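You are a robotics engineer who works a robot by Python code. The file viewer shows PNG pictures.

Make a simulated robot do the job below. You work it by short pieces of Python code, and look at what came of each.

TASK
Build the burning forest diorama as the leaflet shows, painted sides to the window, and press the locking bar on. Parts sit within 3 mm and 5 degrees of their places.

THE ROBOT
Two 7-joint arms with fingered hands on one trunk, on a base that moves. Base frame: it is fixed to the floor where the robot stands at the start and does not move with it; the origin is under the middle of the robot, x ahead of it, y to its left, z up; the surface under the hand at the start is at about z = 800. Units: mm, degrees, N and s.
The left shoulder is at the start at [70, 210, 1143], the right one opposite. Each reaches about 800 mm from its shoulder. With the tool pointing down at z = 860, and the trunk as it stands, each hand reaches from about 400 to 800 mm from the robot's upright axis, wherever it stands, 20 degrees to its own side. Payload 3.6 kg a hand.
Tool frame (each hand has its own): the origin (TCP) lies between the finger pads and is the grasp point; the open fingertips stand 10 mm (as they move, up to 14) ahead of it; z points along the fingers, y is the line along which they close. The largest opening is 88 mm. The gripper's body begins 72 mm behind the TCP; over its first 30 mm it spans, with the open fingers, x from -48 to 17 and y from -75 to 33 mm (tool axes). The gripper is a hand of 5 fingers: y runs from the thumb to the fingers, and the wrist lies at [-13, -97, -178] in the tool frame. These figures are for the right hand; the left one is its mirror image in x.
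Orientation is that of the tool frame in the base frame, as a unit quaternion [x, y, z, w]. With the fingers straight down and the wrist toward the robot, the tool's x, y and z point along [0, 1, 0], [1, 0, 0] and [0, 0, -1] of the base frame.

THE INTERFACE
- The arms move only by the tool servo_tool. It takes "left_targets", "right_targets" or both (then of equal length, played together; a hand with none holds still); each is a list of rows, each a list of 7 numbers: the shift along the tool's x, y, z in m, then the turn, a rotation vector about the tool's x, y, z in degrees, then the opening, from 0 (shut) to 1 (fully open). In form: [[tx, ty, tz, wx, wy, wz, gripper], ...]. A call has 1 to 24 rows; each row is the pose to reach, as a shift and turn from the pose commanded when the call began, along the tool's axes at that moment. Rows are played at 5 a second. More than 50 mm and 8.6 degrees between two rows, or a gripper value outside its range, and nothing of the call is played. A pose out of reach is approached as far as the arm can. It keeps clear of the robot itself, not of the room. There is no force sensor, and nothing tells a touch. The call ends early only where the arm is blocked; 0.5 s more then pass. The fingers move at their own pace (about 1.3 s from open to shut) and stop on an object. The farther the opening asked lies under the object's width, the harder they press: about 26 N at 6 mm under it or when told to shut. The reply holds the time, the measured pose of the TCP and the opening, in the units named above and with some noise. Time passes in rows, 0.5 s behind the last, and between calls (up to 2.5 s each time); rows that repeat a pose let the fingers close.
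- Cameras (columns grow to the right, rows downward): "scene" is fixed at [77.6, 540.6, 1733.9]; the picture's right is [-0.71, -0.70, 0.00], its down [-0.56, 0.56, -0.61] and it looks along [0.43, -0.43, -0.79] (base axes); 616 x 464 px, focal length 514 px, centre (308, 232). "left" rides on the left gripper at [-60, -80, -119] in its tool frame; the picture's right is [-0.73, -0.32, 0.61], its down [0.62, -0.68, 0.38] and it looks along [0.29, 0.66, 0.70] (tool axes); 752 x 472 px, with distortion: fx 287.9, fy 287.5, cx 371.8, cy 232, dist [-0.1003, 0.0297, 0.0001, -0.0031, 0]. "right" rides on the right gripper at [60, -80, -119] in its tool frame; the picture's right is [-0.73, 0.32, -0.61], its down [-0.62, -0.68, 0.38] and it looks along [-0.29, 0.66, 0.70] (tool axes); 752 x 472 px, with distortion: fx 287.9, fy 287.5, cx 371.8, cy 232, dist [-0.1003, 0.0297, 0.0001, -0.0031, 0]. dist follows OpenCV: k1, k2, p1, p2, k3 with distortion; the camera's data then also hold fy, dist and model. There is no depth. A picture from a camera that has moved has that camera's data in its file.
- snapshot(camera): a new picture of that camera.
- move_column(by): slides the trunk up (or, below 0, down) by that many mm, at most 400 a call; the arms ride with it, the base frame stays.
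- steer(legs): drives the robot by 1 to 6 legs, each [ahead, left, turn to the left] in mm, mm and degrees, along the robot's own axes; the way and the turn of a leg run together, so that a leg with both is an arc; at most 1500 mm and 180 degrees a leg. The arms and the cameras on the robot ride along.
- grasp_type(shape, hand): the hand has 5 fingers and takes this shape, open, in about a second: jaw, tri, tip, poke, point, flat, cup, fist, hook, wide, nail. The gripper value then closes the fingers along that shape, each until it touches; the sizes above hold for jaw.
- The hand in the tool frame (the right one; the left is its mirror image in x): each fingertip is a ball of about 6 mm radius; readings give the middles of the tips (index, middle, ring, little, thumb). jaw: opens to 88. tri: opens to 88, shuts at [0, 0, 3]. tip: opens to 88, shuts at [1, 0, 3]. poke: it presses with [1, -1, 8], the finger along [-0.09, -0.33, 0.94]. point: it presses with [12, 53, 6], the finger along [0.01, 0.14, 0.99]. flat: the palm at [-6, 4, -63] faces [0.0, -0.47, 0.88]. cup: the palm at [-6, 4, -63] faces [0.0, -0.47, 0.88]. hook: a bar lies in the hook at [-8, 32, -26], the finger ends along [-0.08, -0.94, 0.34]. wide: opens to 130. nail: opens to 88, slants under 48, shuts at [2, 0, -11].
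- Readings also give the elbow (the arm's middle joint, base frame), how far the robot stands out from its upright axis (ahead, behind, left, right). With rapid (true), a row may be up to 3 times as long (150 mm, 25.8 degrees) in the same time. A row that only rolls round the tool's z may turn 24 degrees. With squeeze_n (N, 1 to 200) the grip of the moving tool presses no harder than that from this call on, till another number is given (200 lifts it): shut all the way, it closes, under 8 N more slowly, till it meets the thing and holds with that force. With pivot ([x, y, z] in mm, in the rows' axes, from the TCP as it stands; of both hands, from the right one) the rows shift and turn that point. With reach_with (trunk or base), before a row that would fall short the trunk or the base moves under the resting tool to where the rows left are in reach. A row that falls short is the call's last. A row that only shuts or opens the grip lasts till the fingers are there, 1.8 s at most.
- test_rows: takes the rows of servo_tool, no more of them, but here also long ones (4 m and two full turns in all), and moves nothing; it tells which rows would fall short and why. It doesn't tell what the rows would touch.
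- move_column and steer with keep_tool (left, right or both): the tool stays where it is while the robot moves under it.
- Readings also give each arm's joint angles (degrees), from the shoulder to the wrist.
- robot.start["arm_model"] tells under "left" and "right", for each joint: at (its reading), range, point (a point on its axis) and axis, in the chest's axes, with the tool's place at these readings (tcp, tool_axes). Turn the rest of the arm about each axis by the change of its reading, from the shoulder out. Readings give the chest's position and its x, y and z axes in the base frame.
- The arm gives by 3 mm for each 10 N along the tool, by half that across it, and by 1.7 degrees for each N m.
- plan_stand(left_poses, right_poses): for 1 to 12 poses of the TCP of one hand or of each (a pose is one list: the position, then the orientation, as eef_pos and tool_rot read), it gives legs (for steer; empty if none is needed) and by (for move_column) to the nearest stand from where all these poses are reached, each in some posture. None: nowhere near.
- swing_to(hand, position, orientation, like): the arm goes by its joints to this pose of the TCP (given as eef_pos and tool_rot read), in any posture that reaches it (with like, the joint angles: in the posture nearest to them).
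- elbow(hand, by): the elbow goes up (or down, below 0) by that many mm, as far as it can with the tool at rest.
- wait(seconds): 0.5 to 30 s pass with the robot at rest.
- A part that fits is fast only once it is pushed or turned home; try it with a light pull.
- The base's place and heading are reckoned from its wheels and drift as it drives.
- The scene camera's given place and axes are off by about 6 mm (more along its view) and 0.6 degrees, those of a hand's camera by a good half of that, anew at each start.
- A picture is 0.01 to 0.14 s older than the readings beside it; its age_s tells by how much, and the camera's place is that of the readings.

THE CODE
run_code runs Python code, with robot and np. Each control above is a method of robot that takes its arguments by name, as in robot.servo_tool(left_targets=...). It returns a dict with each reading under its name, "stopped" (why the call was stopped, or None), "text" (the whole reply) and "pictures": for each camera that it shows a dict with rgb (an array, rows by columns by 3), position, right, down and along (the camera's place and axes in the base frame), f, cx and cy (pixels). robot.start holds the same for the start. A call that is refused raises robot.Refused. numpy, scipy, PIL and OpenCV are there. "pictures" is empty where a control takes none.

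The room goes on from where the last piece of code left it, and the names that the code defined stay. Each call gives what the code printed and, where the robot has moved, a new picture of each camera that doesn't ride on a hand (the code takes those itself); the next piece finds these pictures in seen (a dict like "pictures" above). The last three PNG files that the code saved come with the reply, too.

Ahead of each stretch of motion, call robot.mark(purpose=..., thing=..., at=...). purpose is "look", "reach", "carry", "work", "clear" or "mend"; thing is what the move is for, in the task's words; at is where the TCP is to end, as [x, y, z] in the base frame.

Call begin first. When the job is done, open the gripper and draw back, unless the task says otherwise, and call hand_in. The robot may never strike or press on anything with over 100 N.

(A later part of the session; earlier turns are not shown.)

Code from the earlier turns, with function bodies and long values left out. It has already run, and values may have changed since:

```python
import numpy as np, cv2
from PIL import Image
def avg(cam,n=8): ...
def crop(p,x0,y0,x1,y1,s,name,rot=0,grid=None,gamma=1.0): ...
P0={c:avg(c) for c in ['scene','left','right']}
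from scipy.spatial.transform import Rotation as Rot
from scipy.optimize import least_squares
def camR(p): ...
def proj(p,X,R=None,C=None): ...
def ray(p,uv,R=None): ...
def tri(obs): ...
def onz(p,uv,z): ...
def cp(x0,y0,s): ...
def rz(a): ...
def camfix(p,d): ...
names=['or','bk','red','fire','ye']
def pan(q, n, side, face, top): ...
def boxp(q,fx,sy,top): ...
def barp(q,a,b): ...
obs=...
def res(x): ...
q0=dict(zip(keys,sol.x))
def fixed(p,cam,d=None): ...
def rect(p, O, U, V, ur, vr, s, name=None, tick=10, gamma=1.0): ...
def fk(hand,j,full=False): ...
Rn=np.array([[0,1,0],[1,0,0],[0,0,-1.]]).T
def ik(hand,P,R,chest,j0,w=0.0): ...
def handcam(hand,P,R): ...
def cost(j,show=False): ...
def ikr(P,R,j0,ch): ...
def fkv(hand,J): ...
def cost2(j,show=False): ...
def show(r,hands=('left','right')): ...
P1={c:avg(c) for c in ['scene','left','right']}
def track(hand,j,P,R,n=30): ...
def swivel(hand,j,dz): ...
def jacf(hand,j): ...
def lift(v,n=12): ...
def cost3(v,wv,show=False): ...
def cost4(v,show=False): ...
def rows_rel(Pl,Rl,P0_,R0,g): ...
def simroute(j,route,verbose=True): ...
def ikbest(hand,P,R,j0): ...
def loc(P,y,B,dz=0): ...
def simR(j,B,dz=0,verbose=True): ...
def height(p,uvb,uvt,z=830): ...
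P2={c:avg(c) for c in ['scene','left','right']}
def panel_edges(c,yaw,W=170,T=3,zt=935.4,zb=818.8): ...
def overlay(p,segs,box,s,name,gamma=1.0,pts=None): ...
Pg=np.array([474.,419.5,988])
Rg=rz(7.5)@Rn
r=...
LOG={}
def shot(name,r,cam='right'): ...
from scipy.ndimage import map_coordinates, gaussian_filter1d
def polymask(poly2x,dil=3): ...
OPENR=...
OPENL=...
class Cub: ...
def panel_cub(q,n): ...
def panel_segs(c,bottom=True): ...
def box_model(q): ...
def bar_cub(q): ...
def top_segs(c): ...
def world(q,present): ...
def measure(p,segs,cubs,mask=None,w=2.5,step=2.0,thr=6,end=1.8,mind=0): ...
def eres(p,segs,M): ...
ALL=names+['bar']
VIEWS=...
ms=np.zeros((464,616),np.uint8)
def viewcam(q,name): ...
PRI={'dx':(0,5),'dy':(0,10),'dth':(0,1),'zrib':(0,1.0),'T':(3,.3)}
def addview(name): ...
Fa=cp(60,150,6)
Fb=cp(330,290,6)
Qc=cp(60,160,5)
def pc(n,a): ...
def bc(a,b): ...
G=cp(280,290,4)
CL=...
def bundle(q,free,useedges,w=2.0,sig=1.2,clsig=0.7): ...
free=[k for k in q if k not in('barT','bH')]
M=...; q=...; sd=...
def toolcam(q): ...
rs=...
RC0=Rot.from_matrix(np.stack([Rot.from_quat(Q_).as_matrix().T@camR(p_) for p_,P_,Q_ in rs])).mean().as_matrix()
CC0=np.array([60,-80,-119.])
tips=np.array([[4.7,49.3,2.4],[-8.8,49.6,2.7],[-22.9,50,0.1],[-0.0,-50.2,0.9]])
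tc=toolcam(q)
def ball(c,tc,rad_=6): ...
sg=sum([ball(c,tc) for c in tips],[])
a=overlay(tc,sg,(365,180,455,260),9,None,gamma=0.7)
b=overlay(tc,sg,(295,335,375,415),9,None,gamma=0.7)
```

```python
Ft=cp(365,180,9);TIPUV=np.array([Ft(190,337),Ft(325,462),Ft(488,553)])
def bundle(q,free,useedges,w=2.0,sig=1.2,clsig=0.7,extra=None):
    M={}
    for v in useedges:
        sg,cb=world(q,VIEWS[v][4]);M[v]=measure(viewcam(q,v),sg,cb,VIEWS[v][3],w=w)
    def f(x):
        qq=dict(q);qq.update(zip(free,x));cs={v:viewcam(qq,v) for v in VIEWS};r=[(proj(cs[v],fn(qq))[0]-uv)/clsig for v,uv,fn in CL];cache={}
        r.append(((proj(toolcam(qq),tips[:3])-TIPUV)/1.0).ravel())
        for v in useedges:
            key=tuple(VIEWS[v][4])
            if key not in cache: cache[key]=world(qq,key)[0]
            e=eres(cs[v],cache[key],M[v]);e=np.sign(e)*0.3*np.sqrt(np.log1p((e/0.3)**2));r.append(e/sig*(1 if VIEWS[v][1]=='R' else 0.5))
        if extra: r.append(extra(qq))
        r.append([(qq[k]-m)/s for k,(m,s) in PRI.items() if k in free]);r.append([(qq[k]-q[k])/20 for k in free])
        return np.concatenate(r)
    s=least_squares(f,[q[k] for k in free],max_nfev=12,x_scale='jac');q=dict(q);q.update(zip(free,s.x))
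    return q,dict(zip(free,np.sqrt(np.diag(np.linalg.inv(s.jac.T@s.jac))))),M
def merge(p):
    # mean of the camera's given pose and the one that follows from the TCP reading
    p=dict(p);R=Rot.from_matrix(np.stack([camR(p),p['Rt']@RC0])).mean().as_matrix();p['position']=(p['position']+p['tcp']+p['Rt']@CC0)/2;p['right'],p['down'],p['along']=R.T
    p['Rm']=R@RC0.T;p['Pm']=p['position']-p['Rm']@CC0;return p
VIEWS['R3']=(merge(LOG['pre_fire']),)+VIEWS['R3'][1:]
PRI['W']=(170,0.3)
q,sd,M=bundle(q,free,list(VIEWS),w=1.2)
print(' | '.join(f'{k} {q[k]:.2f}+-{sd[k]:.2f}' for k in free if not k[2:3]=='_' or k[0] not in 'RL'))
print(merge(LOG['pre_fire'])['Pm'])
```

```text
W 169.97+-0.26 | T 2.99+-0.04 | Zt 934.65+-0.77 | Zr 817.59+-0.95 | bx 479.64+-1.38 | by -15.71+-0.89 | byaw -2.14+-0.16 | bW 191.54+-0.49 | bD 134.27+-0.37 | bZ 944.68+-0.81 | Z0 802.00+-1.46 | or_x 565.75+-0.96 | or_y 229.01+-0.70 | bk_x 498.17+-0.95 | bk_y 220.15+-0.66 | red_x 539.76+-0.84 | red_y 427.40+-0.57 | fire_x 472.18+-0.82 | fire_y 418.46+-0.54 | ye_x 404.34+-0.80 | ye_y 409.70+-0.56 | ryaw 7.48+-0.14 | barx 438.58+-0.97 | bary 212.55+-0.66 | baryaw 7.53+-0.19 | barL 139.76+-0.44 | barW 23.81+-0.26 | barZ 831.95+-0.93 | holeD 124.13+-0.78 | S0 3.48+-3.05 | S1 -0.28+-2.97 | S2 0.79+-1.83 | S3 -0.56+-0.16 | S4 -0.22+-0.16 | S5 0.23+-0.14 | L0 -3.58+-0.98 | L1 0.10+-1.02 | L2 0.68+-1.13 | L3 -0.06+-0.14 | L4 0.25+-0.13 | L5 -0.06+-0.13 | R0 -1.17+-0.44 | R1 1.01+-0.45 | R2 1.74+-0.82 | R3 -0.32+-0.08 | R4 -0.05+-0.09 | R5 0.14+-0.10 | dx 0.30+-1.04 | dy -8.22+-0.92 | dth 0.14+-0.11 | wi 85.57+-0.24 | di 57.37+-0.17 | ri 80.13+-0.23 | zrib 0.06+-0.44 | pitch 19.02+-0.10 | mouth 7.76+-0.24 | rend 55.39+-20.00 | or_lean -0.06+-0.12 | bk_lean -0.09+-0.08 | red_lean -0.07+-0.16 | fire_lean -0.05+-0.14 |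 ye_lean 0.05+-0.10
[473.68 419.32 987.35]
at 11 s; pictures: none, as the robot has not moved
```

```python
CMD=dict(P=Pg.copy(),R=Rg.copy(),g=1.0)
def play(Ps,Rs,gs,test=False,**kw):
    global r
    rows=rows_rel(Ps,Rs,CMD['P'],CMD['R'],gs)
    if test: print(robot.test_rows(right_targets=rows)['text'].split('\n')[0]);return
    r=robot.servo_tool(right_targets=rows,**kw)
    CMD.update(P=np.array(Ps[-1],float),R=np.array(Rs[-1]),g=rows[-1][6])
    if r['stopped']: CMD.update(P=np.array(r['right_eef_pos']),R=Rot.from_quat(r['right_tool_rot']).as_matrix())
    show(r,['right']);print('  cmd',CMD['P'],'tips',r['right_fingertips']);
    if 'short' in r['text']: print(r['text'][-400:])
    return r
def slerp(Ra,Rb,a): return Rot.from_rotvec(Rot.from_matrix(Rb@Ra.T).as_rotvec()*a).as_matrix()@Ra
def ease(n): t=np.arange(1,n+1)/n;return 0.5-0.5*np.cos(np.pi*t)
def line(P,R,n,g0=None,g1=None,Pa=None,Ra=None,prof=None):
    Pa=CMD['P'] if Pa is None else Pa;Ra=CMD['R'] if Ra is None else Ra;a=ease(n) if prof is None else prof
    g0=CMD['g'] if g0 is None else g0;g1=g0 if g1 is None else g1
    return [Pa+(np.array(P)-Pa)*t for t in a],[slerp(Ra,R,t) for t in a],[g0+(g1-g0)*min(1,(i+1)/max(1,n-2)) for i in range(len(a))]
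def grasp_pose(n):
    R=rz(q['ryaw'])@Rn;return np.array([q[n+'_x'],q[n+'_y'],q['Zt']-4.3])+R@[0,0.5,0],R
Pk,Rk=grasp_pose('fire')
Ps,Rs,gs=line(Pk+[0.2,0.1,0.5],Rk,7,g1=0.25)
robot.mark(purpose='reach',thing='fire panel',at=Pk.round(1).tolist())
play(Ps+[Ps[-1]],Rs+[Rs[-1]],gs+[0.0],squeeze_n=15)
p=shot('grip_fire',r);VIEWS['R4']=(merge(p),'R',1,None,ALL)
overlay(viewcam(q,'R4'),world(q,ALL)[0],(0,0,752,472),2,'a.png');crop(p,300,200,480,360,7,'b.png',gamma=0.7)
```

```text
t 14.7 stopped None chest [-38.0, 421.7, 1293.2] base [-41.9, 419.8, 0.0] out [554.0, 267.0, 583.0, 356.0]
  right [472.8, 417.9, 930.2] [ 0.08 -0.09  7.7 ] open 0.0 j [81.9, 19.8, -114.5, 99.7, -144.9, 62.3, -83.7] elb [323.7, 132.0, 1243.3]
  cmd [472.88 418.63 930.85] tips [[3.3, 3.3, 2.7], [-8.7, 3.4, 2.4], [-24.0, 2.6, 0.7], [-34.6, 0.9, -9.4], [-0.5, -6.4, 2.2]]
at 15 s; pictures: scene, a.png, b.png
```

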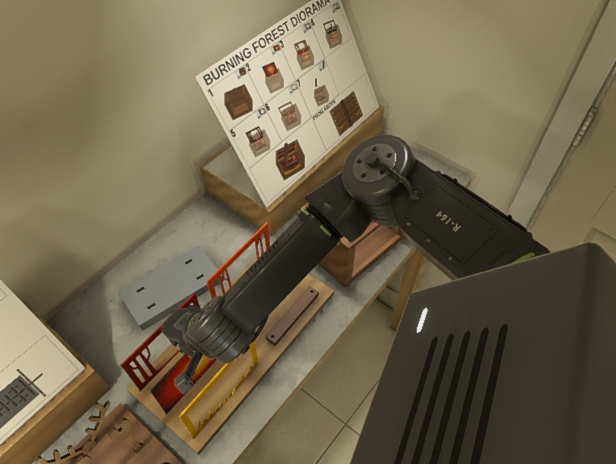

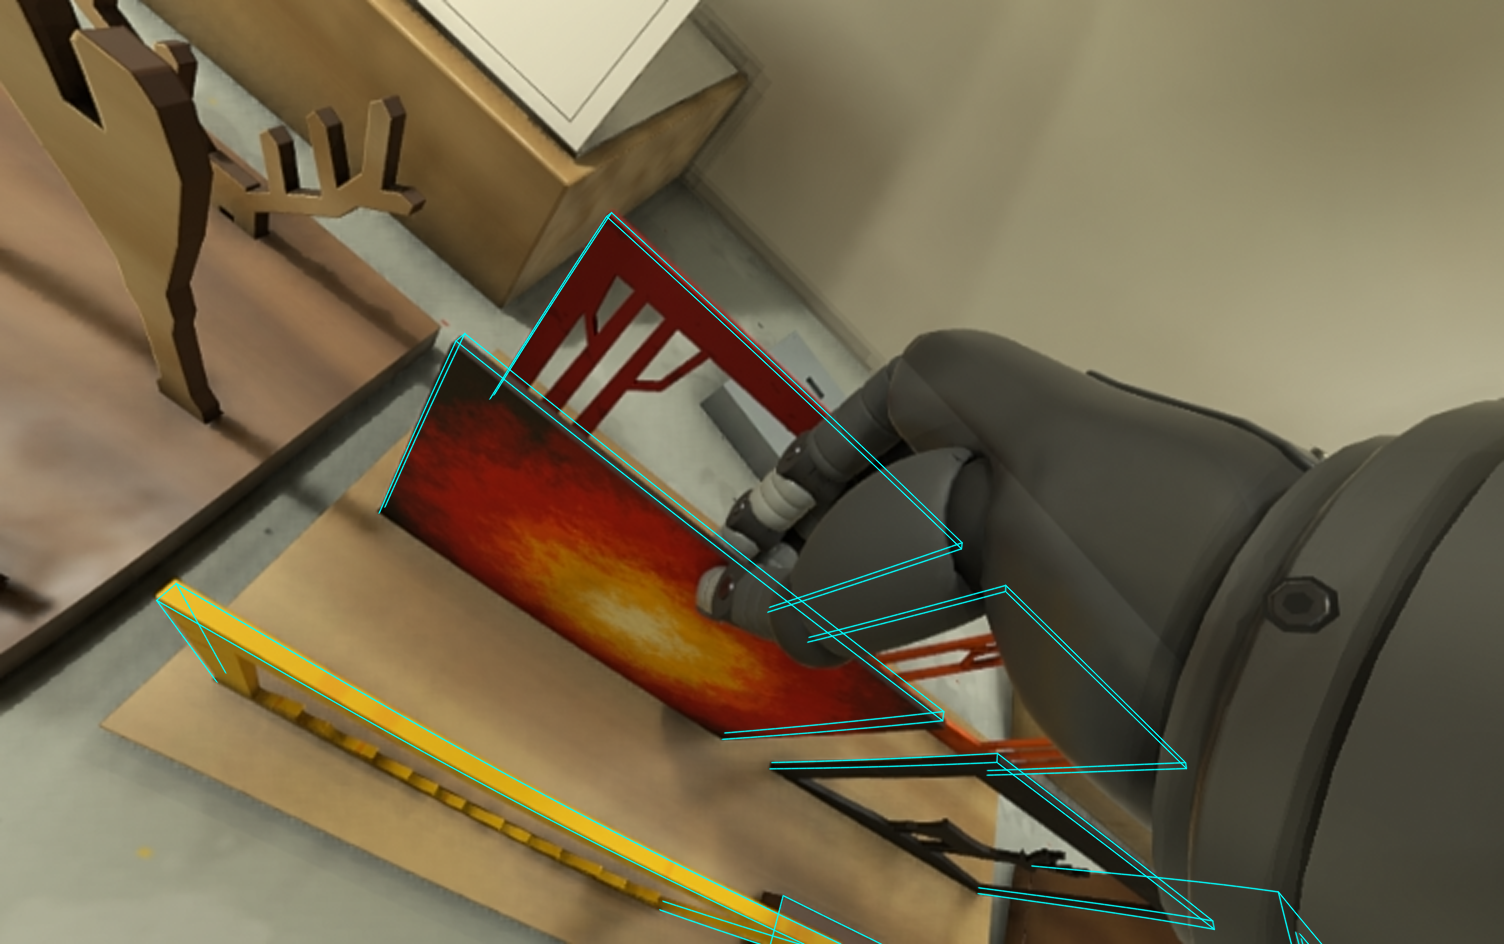

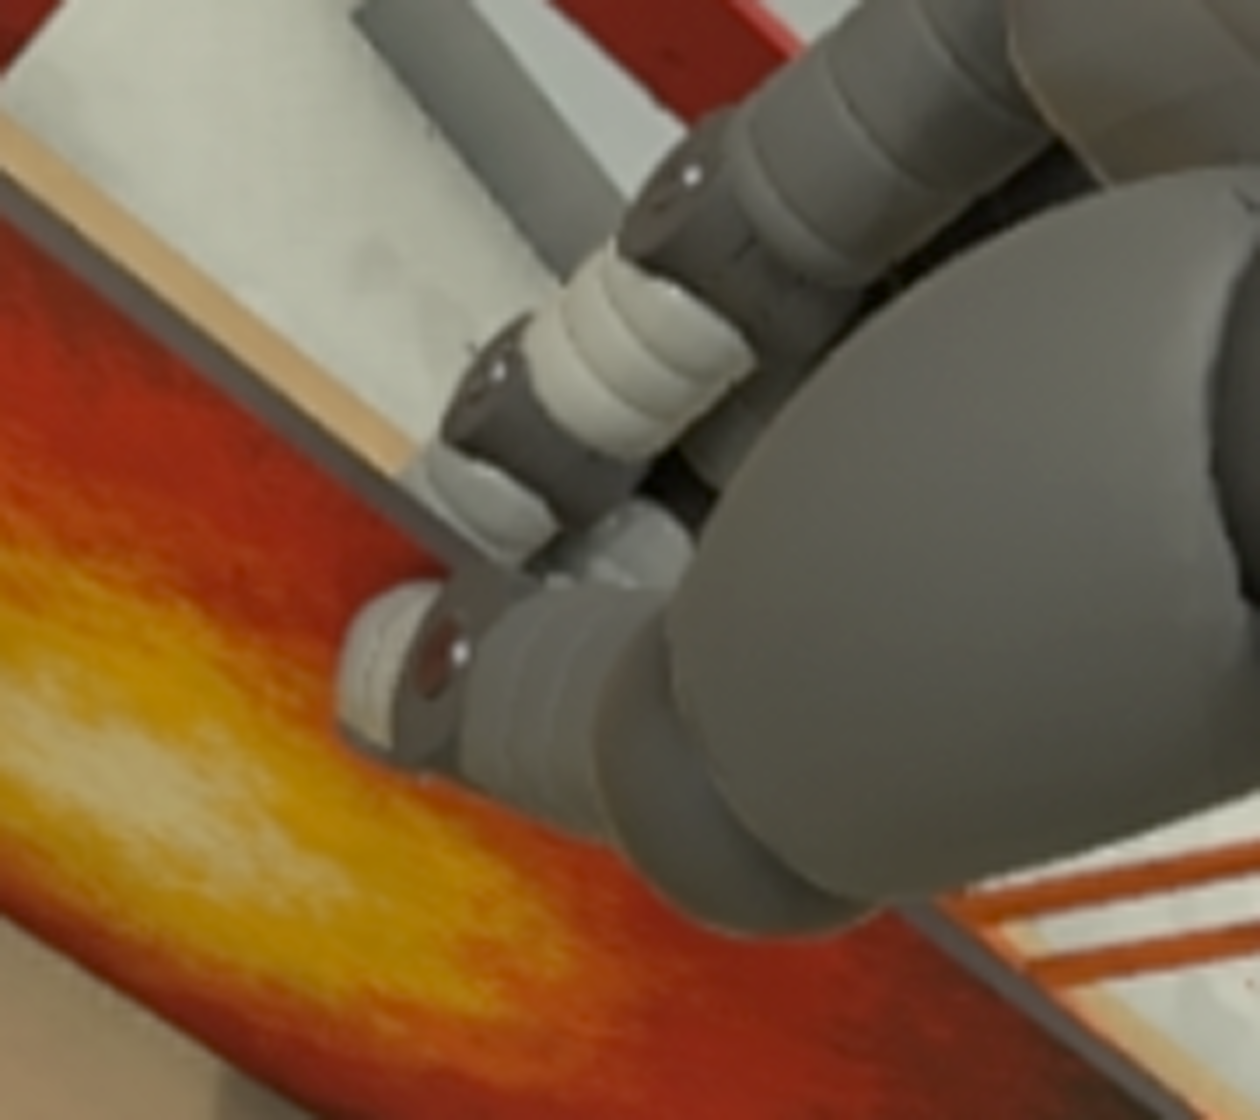

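```python
Pu=CMD['P']+[0,0,165]
robot.mark(purpose='carry',thing='fire panel',at=Pu.round(1).tolist())
a=np.array([4,11,22,40,65,95,125,150,165])/165
play(*line(Pu,CMD['R'],9,prof=a))
p=shot('up_fire',r);crop(p,0,0,752,472,2,'a.png',gamma=0.85)
```

```text
t 17.1 stopped None chest [-37.4, 422.5, 1291.3] base [-41.9, 419.8, 0.0] out [552.0, 267.0, 583.0, 372.0]
  right [471.7, 417.8, 1096.5] [ 0.08 -0.09  7.7 ] open 0.0 j [103.3, 23.9, -108.1, 110.7, -121.7, 69.1, -90.8] elb [317.3, 114.8, 1354.1]
  cmd [ 472.88  418.63 1095.85] tips [[7.1, 3.7, 3.8], [-8.6, 2.8, 2.7], [-23.2, -0.3, -0.6], [-34.6, 0.9, -9.4], [1.6, -6.5, 3.2]]
at 17 s; pictures: scene, a.png
```

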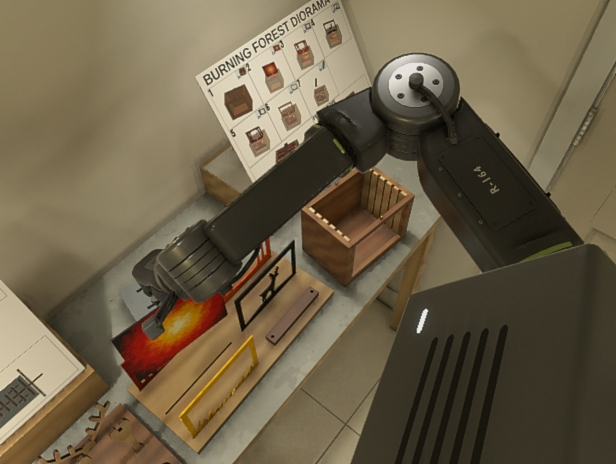

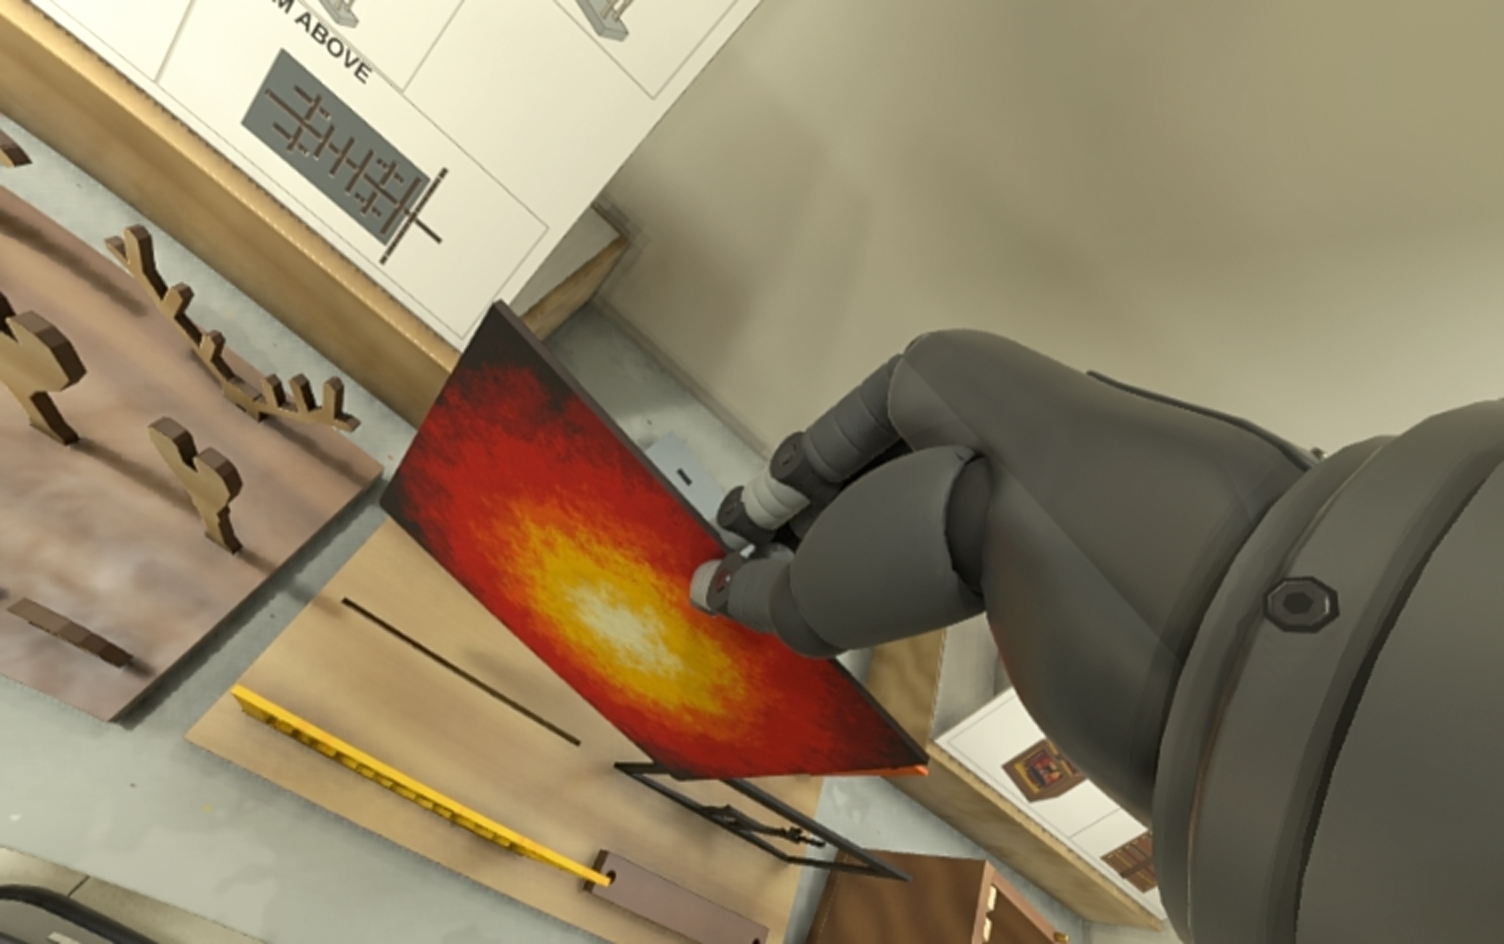

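```python
SHUTR=polymask([(715,515),(775,440),(890,355),(920,332),(960,325),(1090,368),(1250,415),(1310,450),(1400,432),(1504,395),(1504,944),(1175,944),(1150,820),(1090,775),(1020,710),(985,620),(850,665),(810,670),(770,640),(690,610),(688,570),(725,550)],4)
HP_=130.
def held_cub(x,H=None,W=170.):
    # x: middle of the top edge in the tool frame, and turn (rotation vector) from the nominal grip
    H=HP_ if H is None else H
    R=Rot.from_rotvec(x[3:6],degrees=True).as_matrix()@Rn.T
    return Cub(np.array(x[:3])+R@[0,0,-H/2],R,[1.5,W/2,H/2])
def robust(e,s=0.3): return np.sign(e)*s*np.sqrt(np.log1p((e/s)**2))
def fit_held(p,x0,clicks=None,fitH=False,mask=None,ws=(3,2,1.2),name=None,extra=None):
    tc=toolcam(q);tc['rgb']=p['rgb'];tc['rgbf']=p['rgbf'];x=np.r_[x0[:6],HP_];mask=SHUTR if mask is None else mask
    pr=lambda x:[(x[6]-HP_)/(20 if fitH else 0.01)]
    if clicks: x=least_squares(lambda x:np.r_[np.concatenate([proj(tc,held_cub(x,x[6]).pt(a))[0]-uv for a,uv in clicks]),pr(x)],x).x
    sgf=lambda x:np.array(panel_segs(held_cub(x,x[6])))
    for w in ws:
        M=measure(tc,sgf(x),[held_cub(x,x[6])]+(extra or []),mask,w=w,step=1.5)
        s=least_squares(lambda x:np.r_[robust(eres(tc,sgf(x),M))/0.6,pr(x)],x);x=s.x
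    e=eres(tc,sgf(x),M);print('held',x,'sd',np.sqrt(np.diag(np.linalg.inv(s.jac.T@s.jac))),'n',np.bincount(M[:,0].astype(int),minlength=10),'med',np.median(abs(e)).round(2))
    if name: overlay(tc,[],(170,130,500,420),4,name,gamma=0.7,pts=M[:,2:4])
    return x
h2=cp(0,0,2)
xh=fit_held(LOG['up_fire'],[0,-1.5,-4.3,0,0,10],[([-1,1,1],h2(494,304)),([-1,-1,1],h2(928,770)),([-1,1,-1],h2(380,503)),([-1,-1,-1],h2(682,779))],fitH=True,name='a.png')
crop(LOG['up_fire'],170,220,240,290,14,'b.png',gamma=0.6);crop(LOG['up_fire'],300,350,400,410,14,'c.png',gamma=0.6)
```

```text
held [  2.57  -1.88  -4.61   3.2    1.15   9.75 129.88] sd [0.09 0.11 0.13 0.08 0.06 0.05 0.39] n [143 131  67  75   0   0   2   2 128   0] med 0.06
at 17 s; pictures: a.png, b.png, c.png
```

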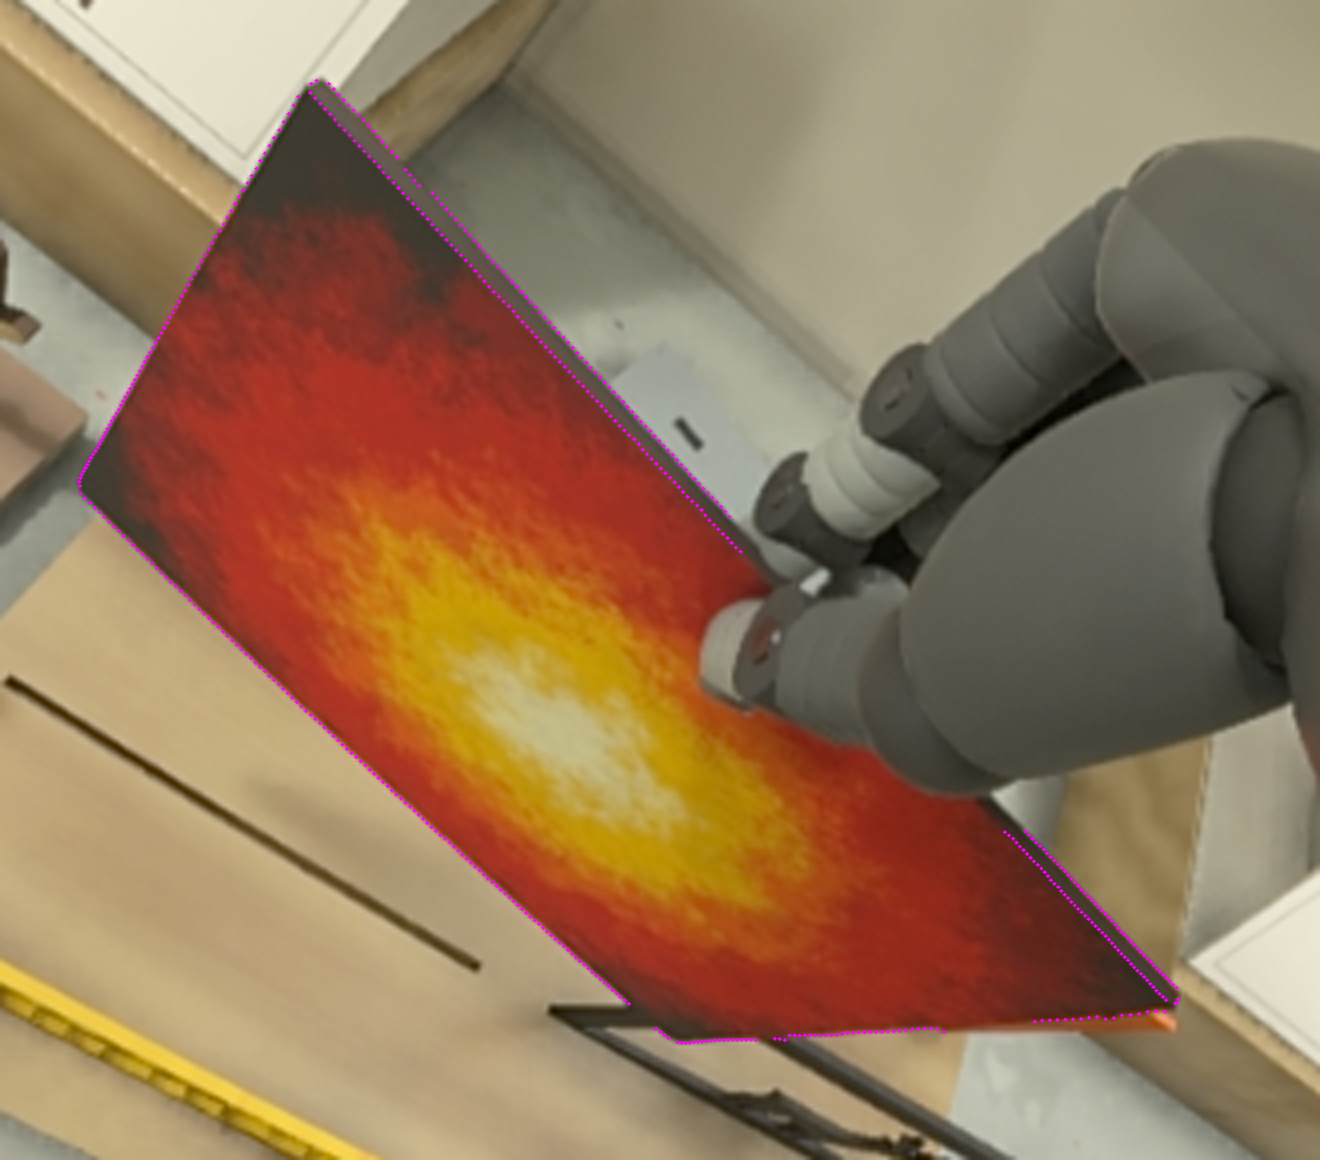

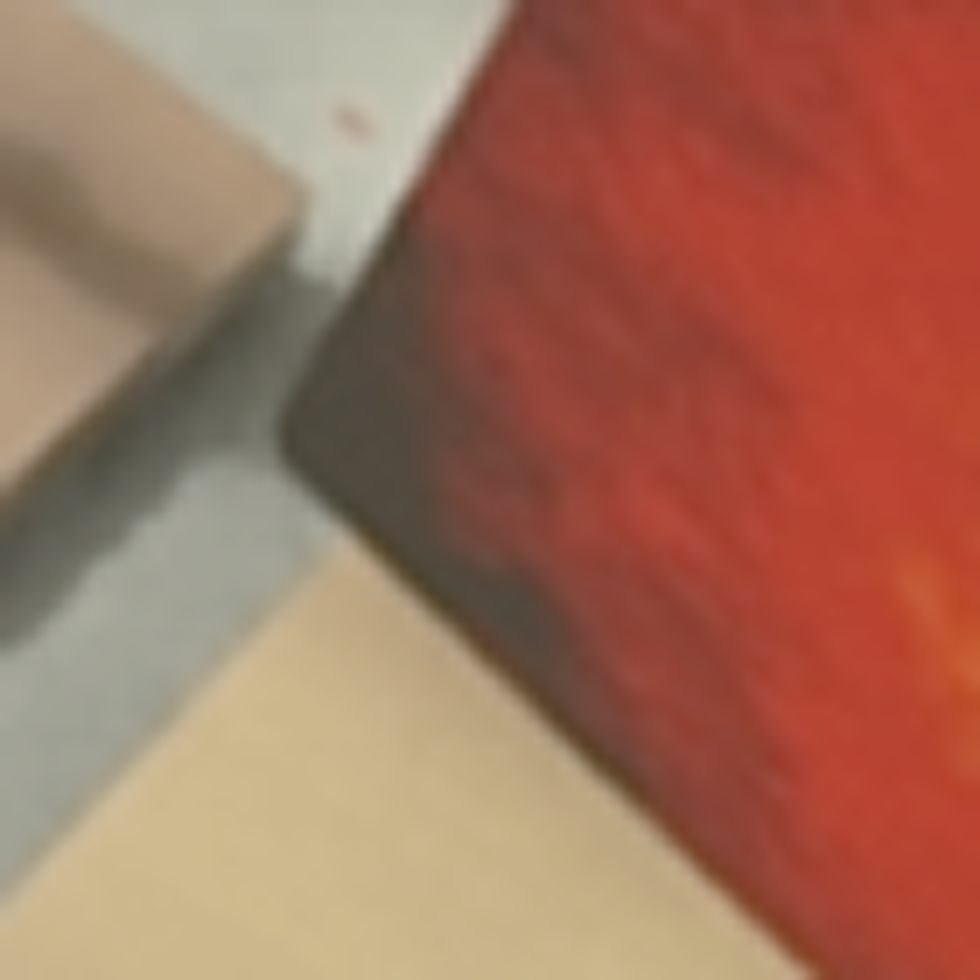

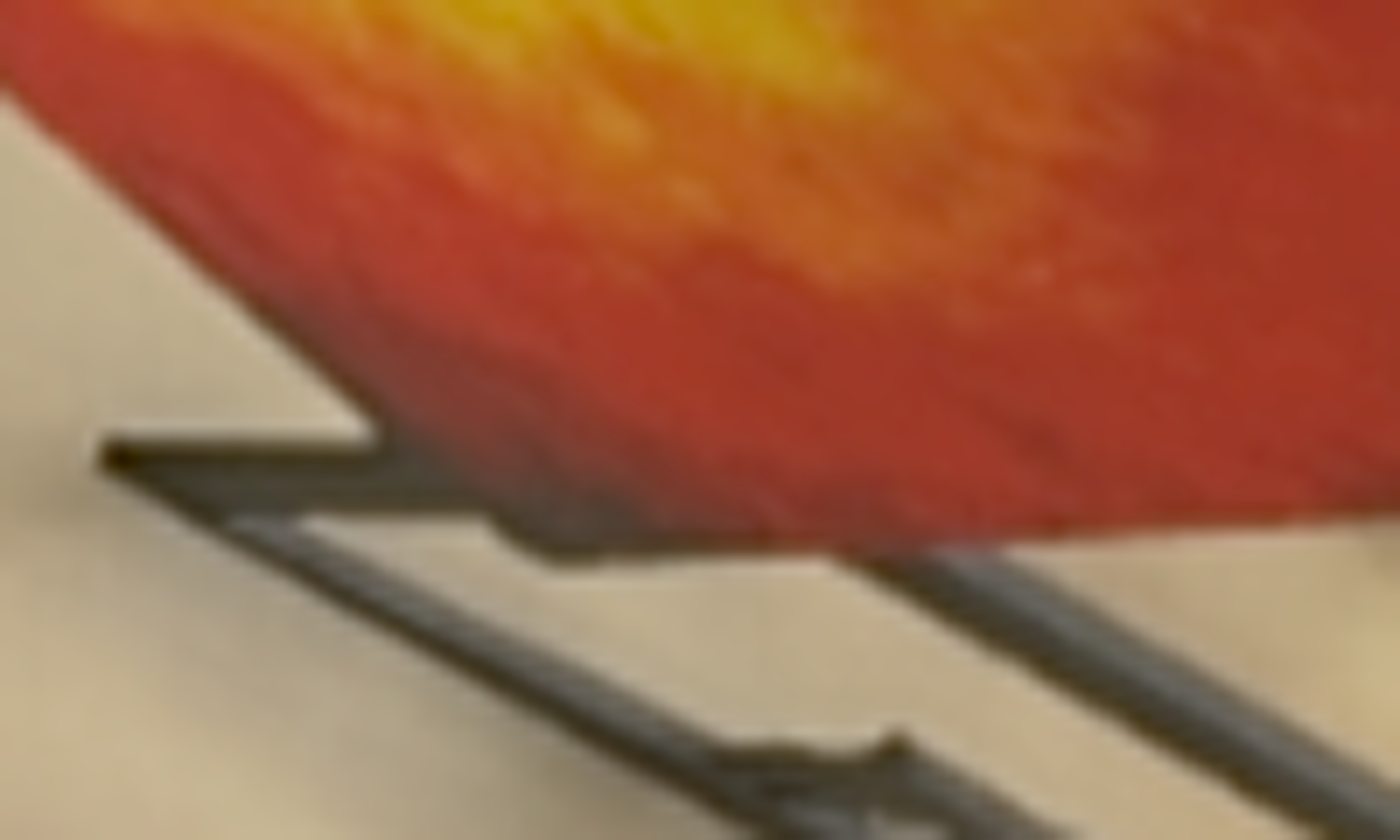

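```python
def tool_for(xh,slot,h,qb=None,dy=0,dx=0):
    # tool pose that puts the held panel's lower edge h above the box top, over the slot (2 rear ... -2 front)
    qb=q if qb is None else qb;f=box_model(qb)[2];O=f(0,0);Rb=np.array([f(1,0)-O,f(0,1)-O,f(0,0,1)-O]).T
    c=held_cub(xh);Rt=Rb@c.R.T;return f(slot*19+dx,dy,h)-Rt@c.pt([0,0,-1]),Rt
def carry(Pt,Rt,n,zc):
    a=ease(n);Pa,Ra=CMD['P'],CMD['R'];Ps=[];
    for i,t in enumerate(a):
        P=Pa+(Pt-Pa)*t;s=(i+1)/n
        P[2]=Pa[2]+(zc-Pa[2])*min(1,s/0.25) if s<0.7 else zc+(Pt[2]-zc)*(0.5-0.5*np.cos(np.pi*(s-0.7)/0.3))
        Ps.append(P)
    return Ps,[slerp(Ra,Rt,t) for t in a],[CMD['g']]*n
Pt,Rt=tool_for(xh,2,8);print(Pt,Rot.from_matrix(Rt@Rn.T).as_euler('xyz',degrees=True))
path=carry(Pt,Rt,16,1098);play(*path,test=True)
robot.mark(purpose='carry',thing='fire panel',at=Pt.round(1).tolist())
play(*path)
p=shot('over_fire',r);crop(p,0,0,752,472,2,'a.png',gamma=0.85)
```

```text
[ 520.07  -19.51 1078.25] [-1.42 -3.09  7.65]
every row is in reach
t 21.7 stopped None chest [-39.6, 420.9, 1293.6] base [-41.9, 419.8, 0.0] out [597.0, 267.0, 581.0, 562.0]
  right [521.4, -20.2, 1079.9] [-1.59 -3.06  7.67] open 0.0 j [104.8, 76.4, -115.2, 90.8, -94.6, 39.6, -170.2] elb [130.6, -81.5, 1307.0]
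  cmd [ 520.07  -19.51 1078.25] tips [[7.1, 3.7, 3.8], [-8.3, 1.5, 2.6], [-22.2, 0.0, -1.3], [-34.6, 0.9, -9.4], [1.0, -6.8, 1.2]]
at 22 s; pictures: scene, a.png
```

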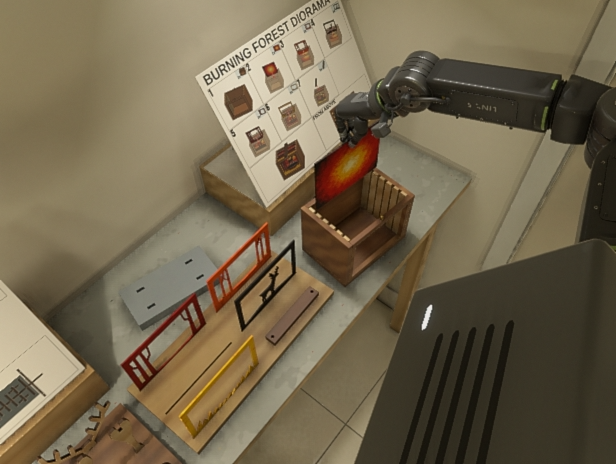

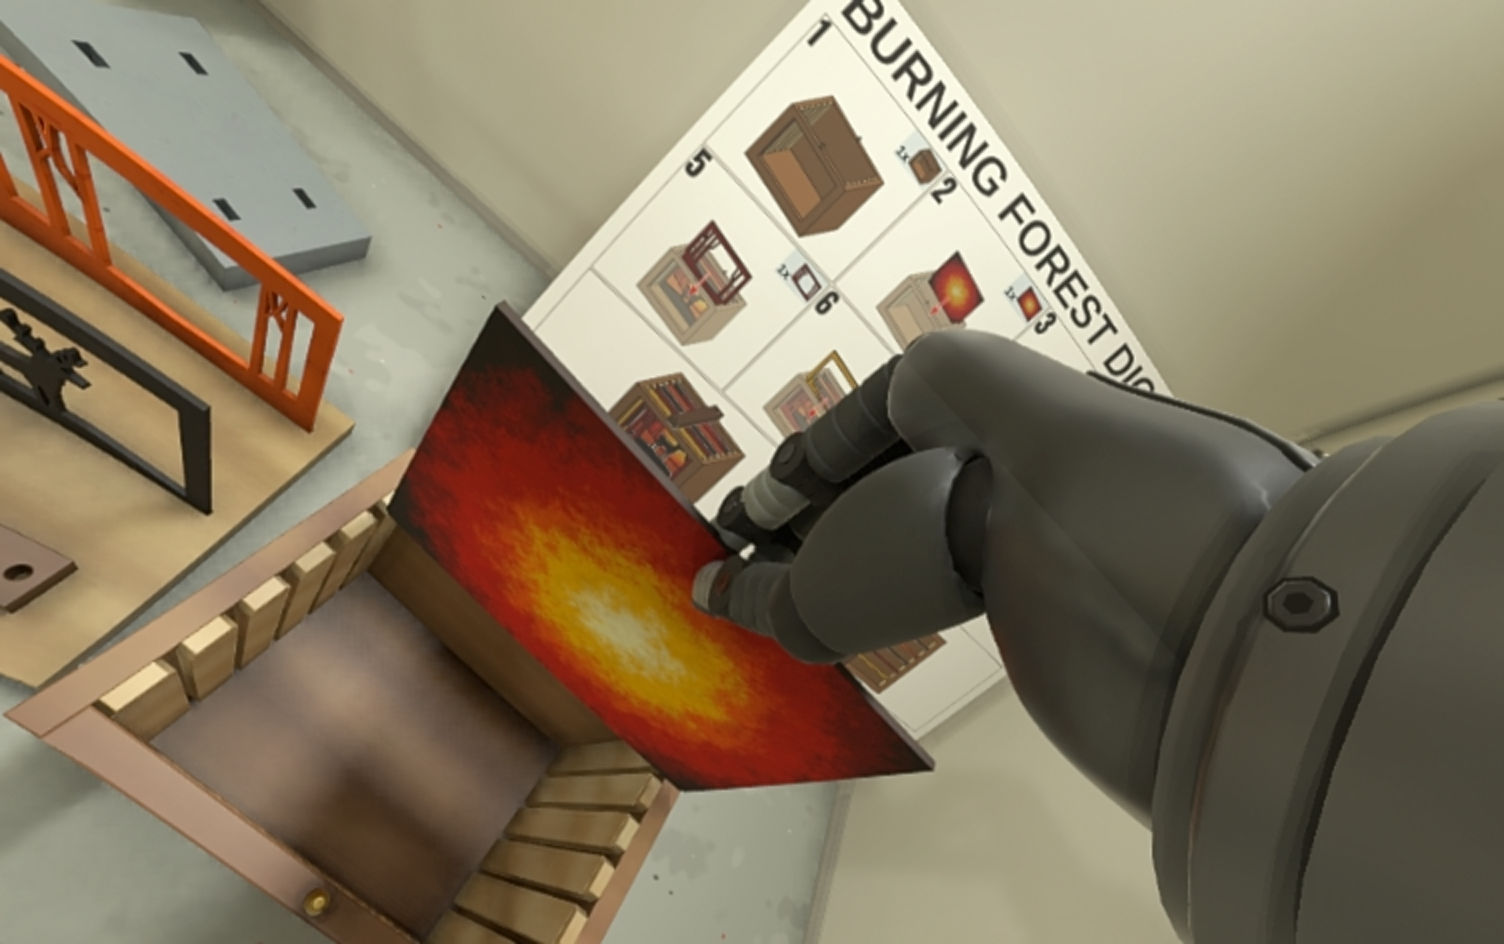

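```python
def cam_from_tool(p,P,R):
    tc=toolcam(q);o=dict(p);o['position']=P+R@tc['position'];o['right'],o['down'],o['along']=(R@camR(tc)).T;return o
def box_frame(qb):
    f=box_model(qb)[2];O=f(0,0);return O,np.array([f(1,0)-O,f(0,1)-O,f(0,0,1)-O]).T
def fit_box(p,xh=None,mask=None,ws=(3,2,1.2,1.2),name=None,x0=None,occl=None):
    m=merge(p);mask=SHUTR if mask is None else mask;sg,cb,f=box_model(q);sg=np.array(sg);x=np.zeros(6) if x0 is None else np.array(x0,float)
    pose=lambda x:(m['Pm']+x[:3],Rot.from_rotvec(x[3:],degrees=True).as_matrix()@m['Rm'])
    for w in ws:
        P,R=pose(x);oc=list(cb)+(occl or [])
        if xh is not None: c=held_cub(xh);oc.append(Cub(P+R@c.c,R@c.R,c.h+[1,1.5,1.5]))
        M=measure(cam_from_tool(p,P,R),sg,oc,mask,w=w,step=1.5)
        s=least_squares(lambda x:np.r_[robust(eres(cam_from_tool(p,*pose(x)),sg,M),0.3 if w<2 else 0.8)/0.6,x[:3]/3,x[3:]/0.4],x);x=s.x
    c=cam_from_tool(p,*pose(x));e=eres(c,sg,M);print('tool offset seen from box',x,'sd',np.sqrt(np.diag(np.linalg.inv(s.jac.T@s.jac))),'n',len(e),'med',np.median(abs(e)).round(2))
    if name: overlay(c,[],(0,200,400,472),4,name,gamma=0.7,pts=M[:,2:4])
    return pose(x)
def report(P,R,xh,slot):
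    O,Rb=box_frame(q);c=held_cub(xh);g=lambda a:Rb.T@(P+R@c.pt(a)-O)-[slot*19,0,0]
    print('lower left',g([0,1,-1]),'lower right',g([0,-1,-1]),'top mid',g([0,0,1]),'tilt xyz',Rot.from_matrix(Rb.T@R@c.R).as_euler('xyz',degrees=True))
xh1=fit_held(LOG['over_fire'],xh,[([-1,1,1],h2(495,307)),([-1,-1,1],h2(933,769)),([-1,1,-1],h2(387,508)),([-1,-1,-1],h2(682,791))],name='a.png')
Pv,Rv=fit_box(LOG['over_fire'],xh1,name='b.png');report(Pv,Rv,xh1,2);print(Pv-CMD['P'],Rot.from_matrix(Rv@CMD['R'].T).as_rotvec(degrees=True))
```

```text
held [  2.66  -1.8   -4.79   3.82  -0.36  11.15 130.  ] sd [0.1  0.08 0.1  0.03 0.06 0.05 0.01] n [145 135  83  76   0   0   2   2 129   0] med 0.07
tool offset seen from box [-0.3   0.02 -0.99 -0.07  0.4  -0.01] sd [0.48 0.39 0.21 0.14 0.2  0.03] n 639 med 0.17
lower left [ 0.69 80.36  6.07] lower right [ -3.57 -89.5   11.41] top mid [  0.8   -0.54 138.66] tilt xyz [-1.8   0.94 -1.47]
[ 0.68 -0.7   0.47] [-0.24  0.51 -0.01]
at 22 s; pictures: a.png, b.png
```

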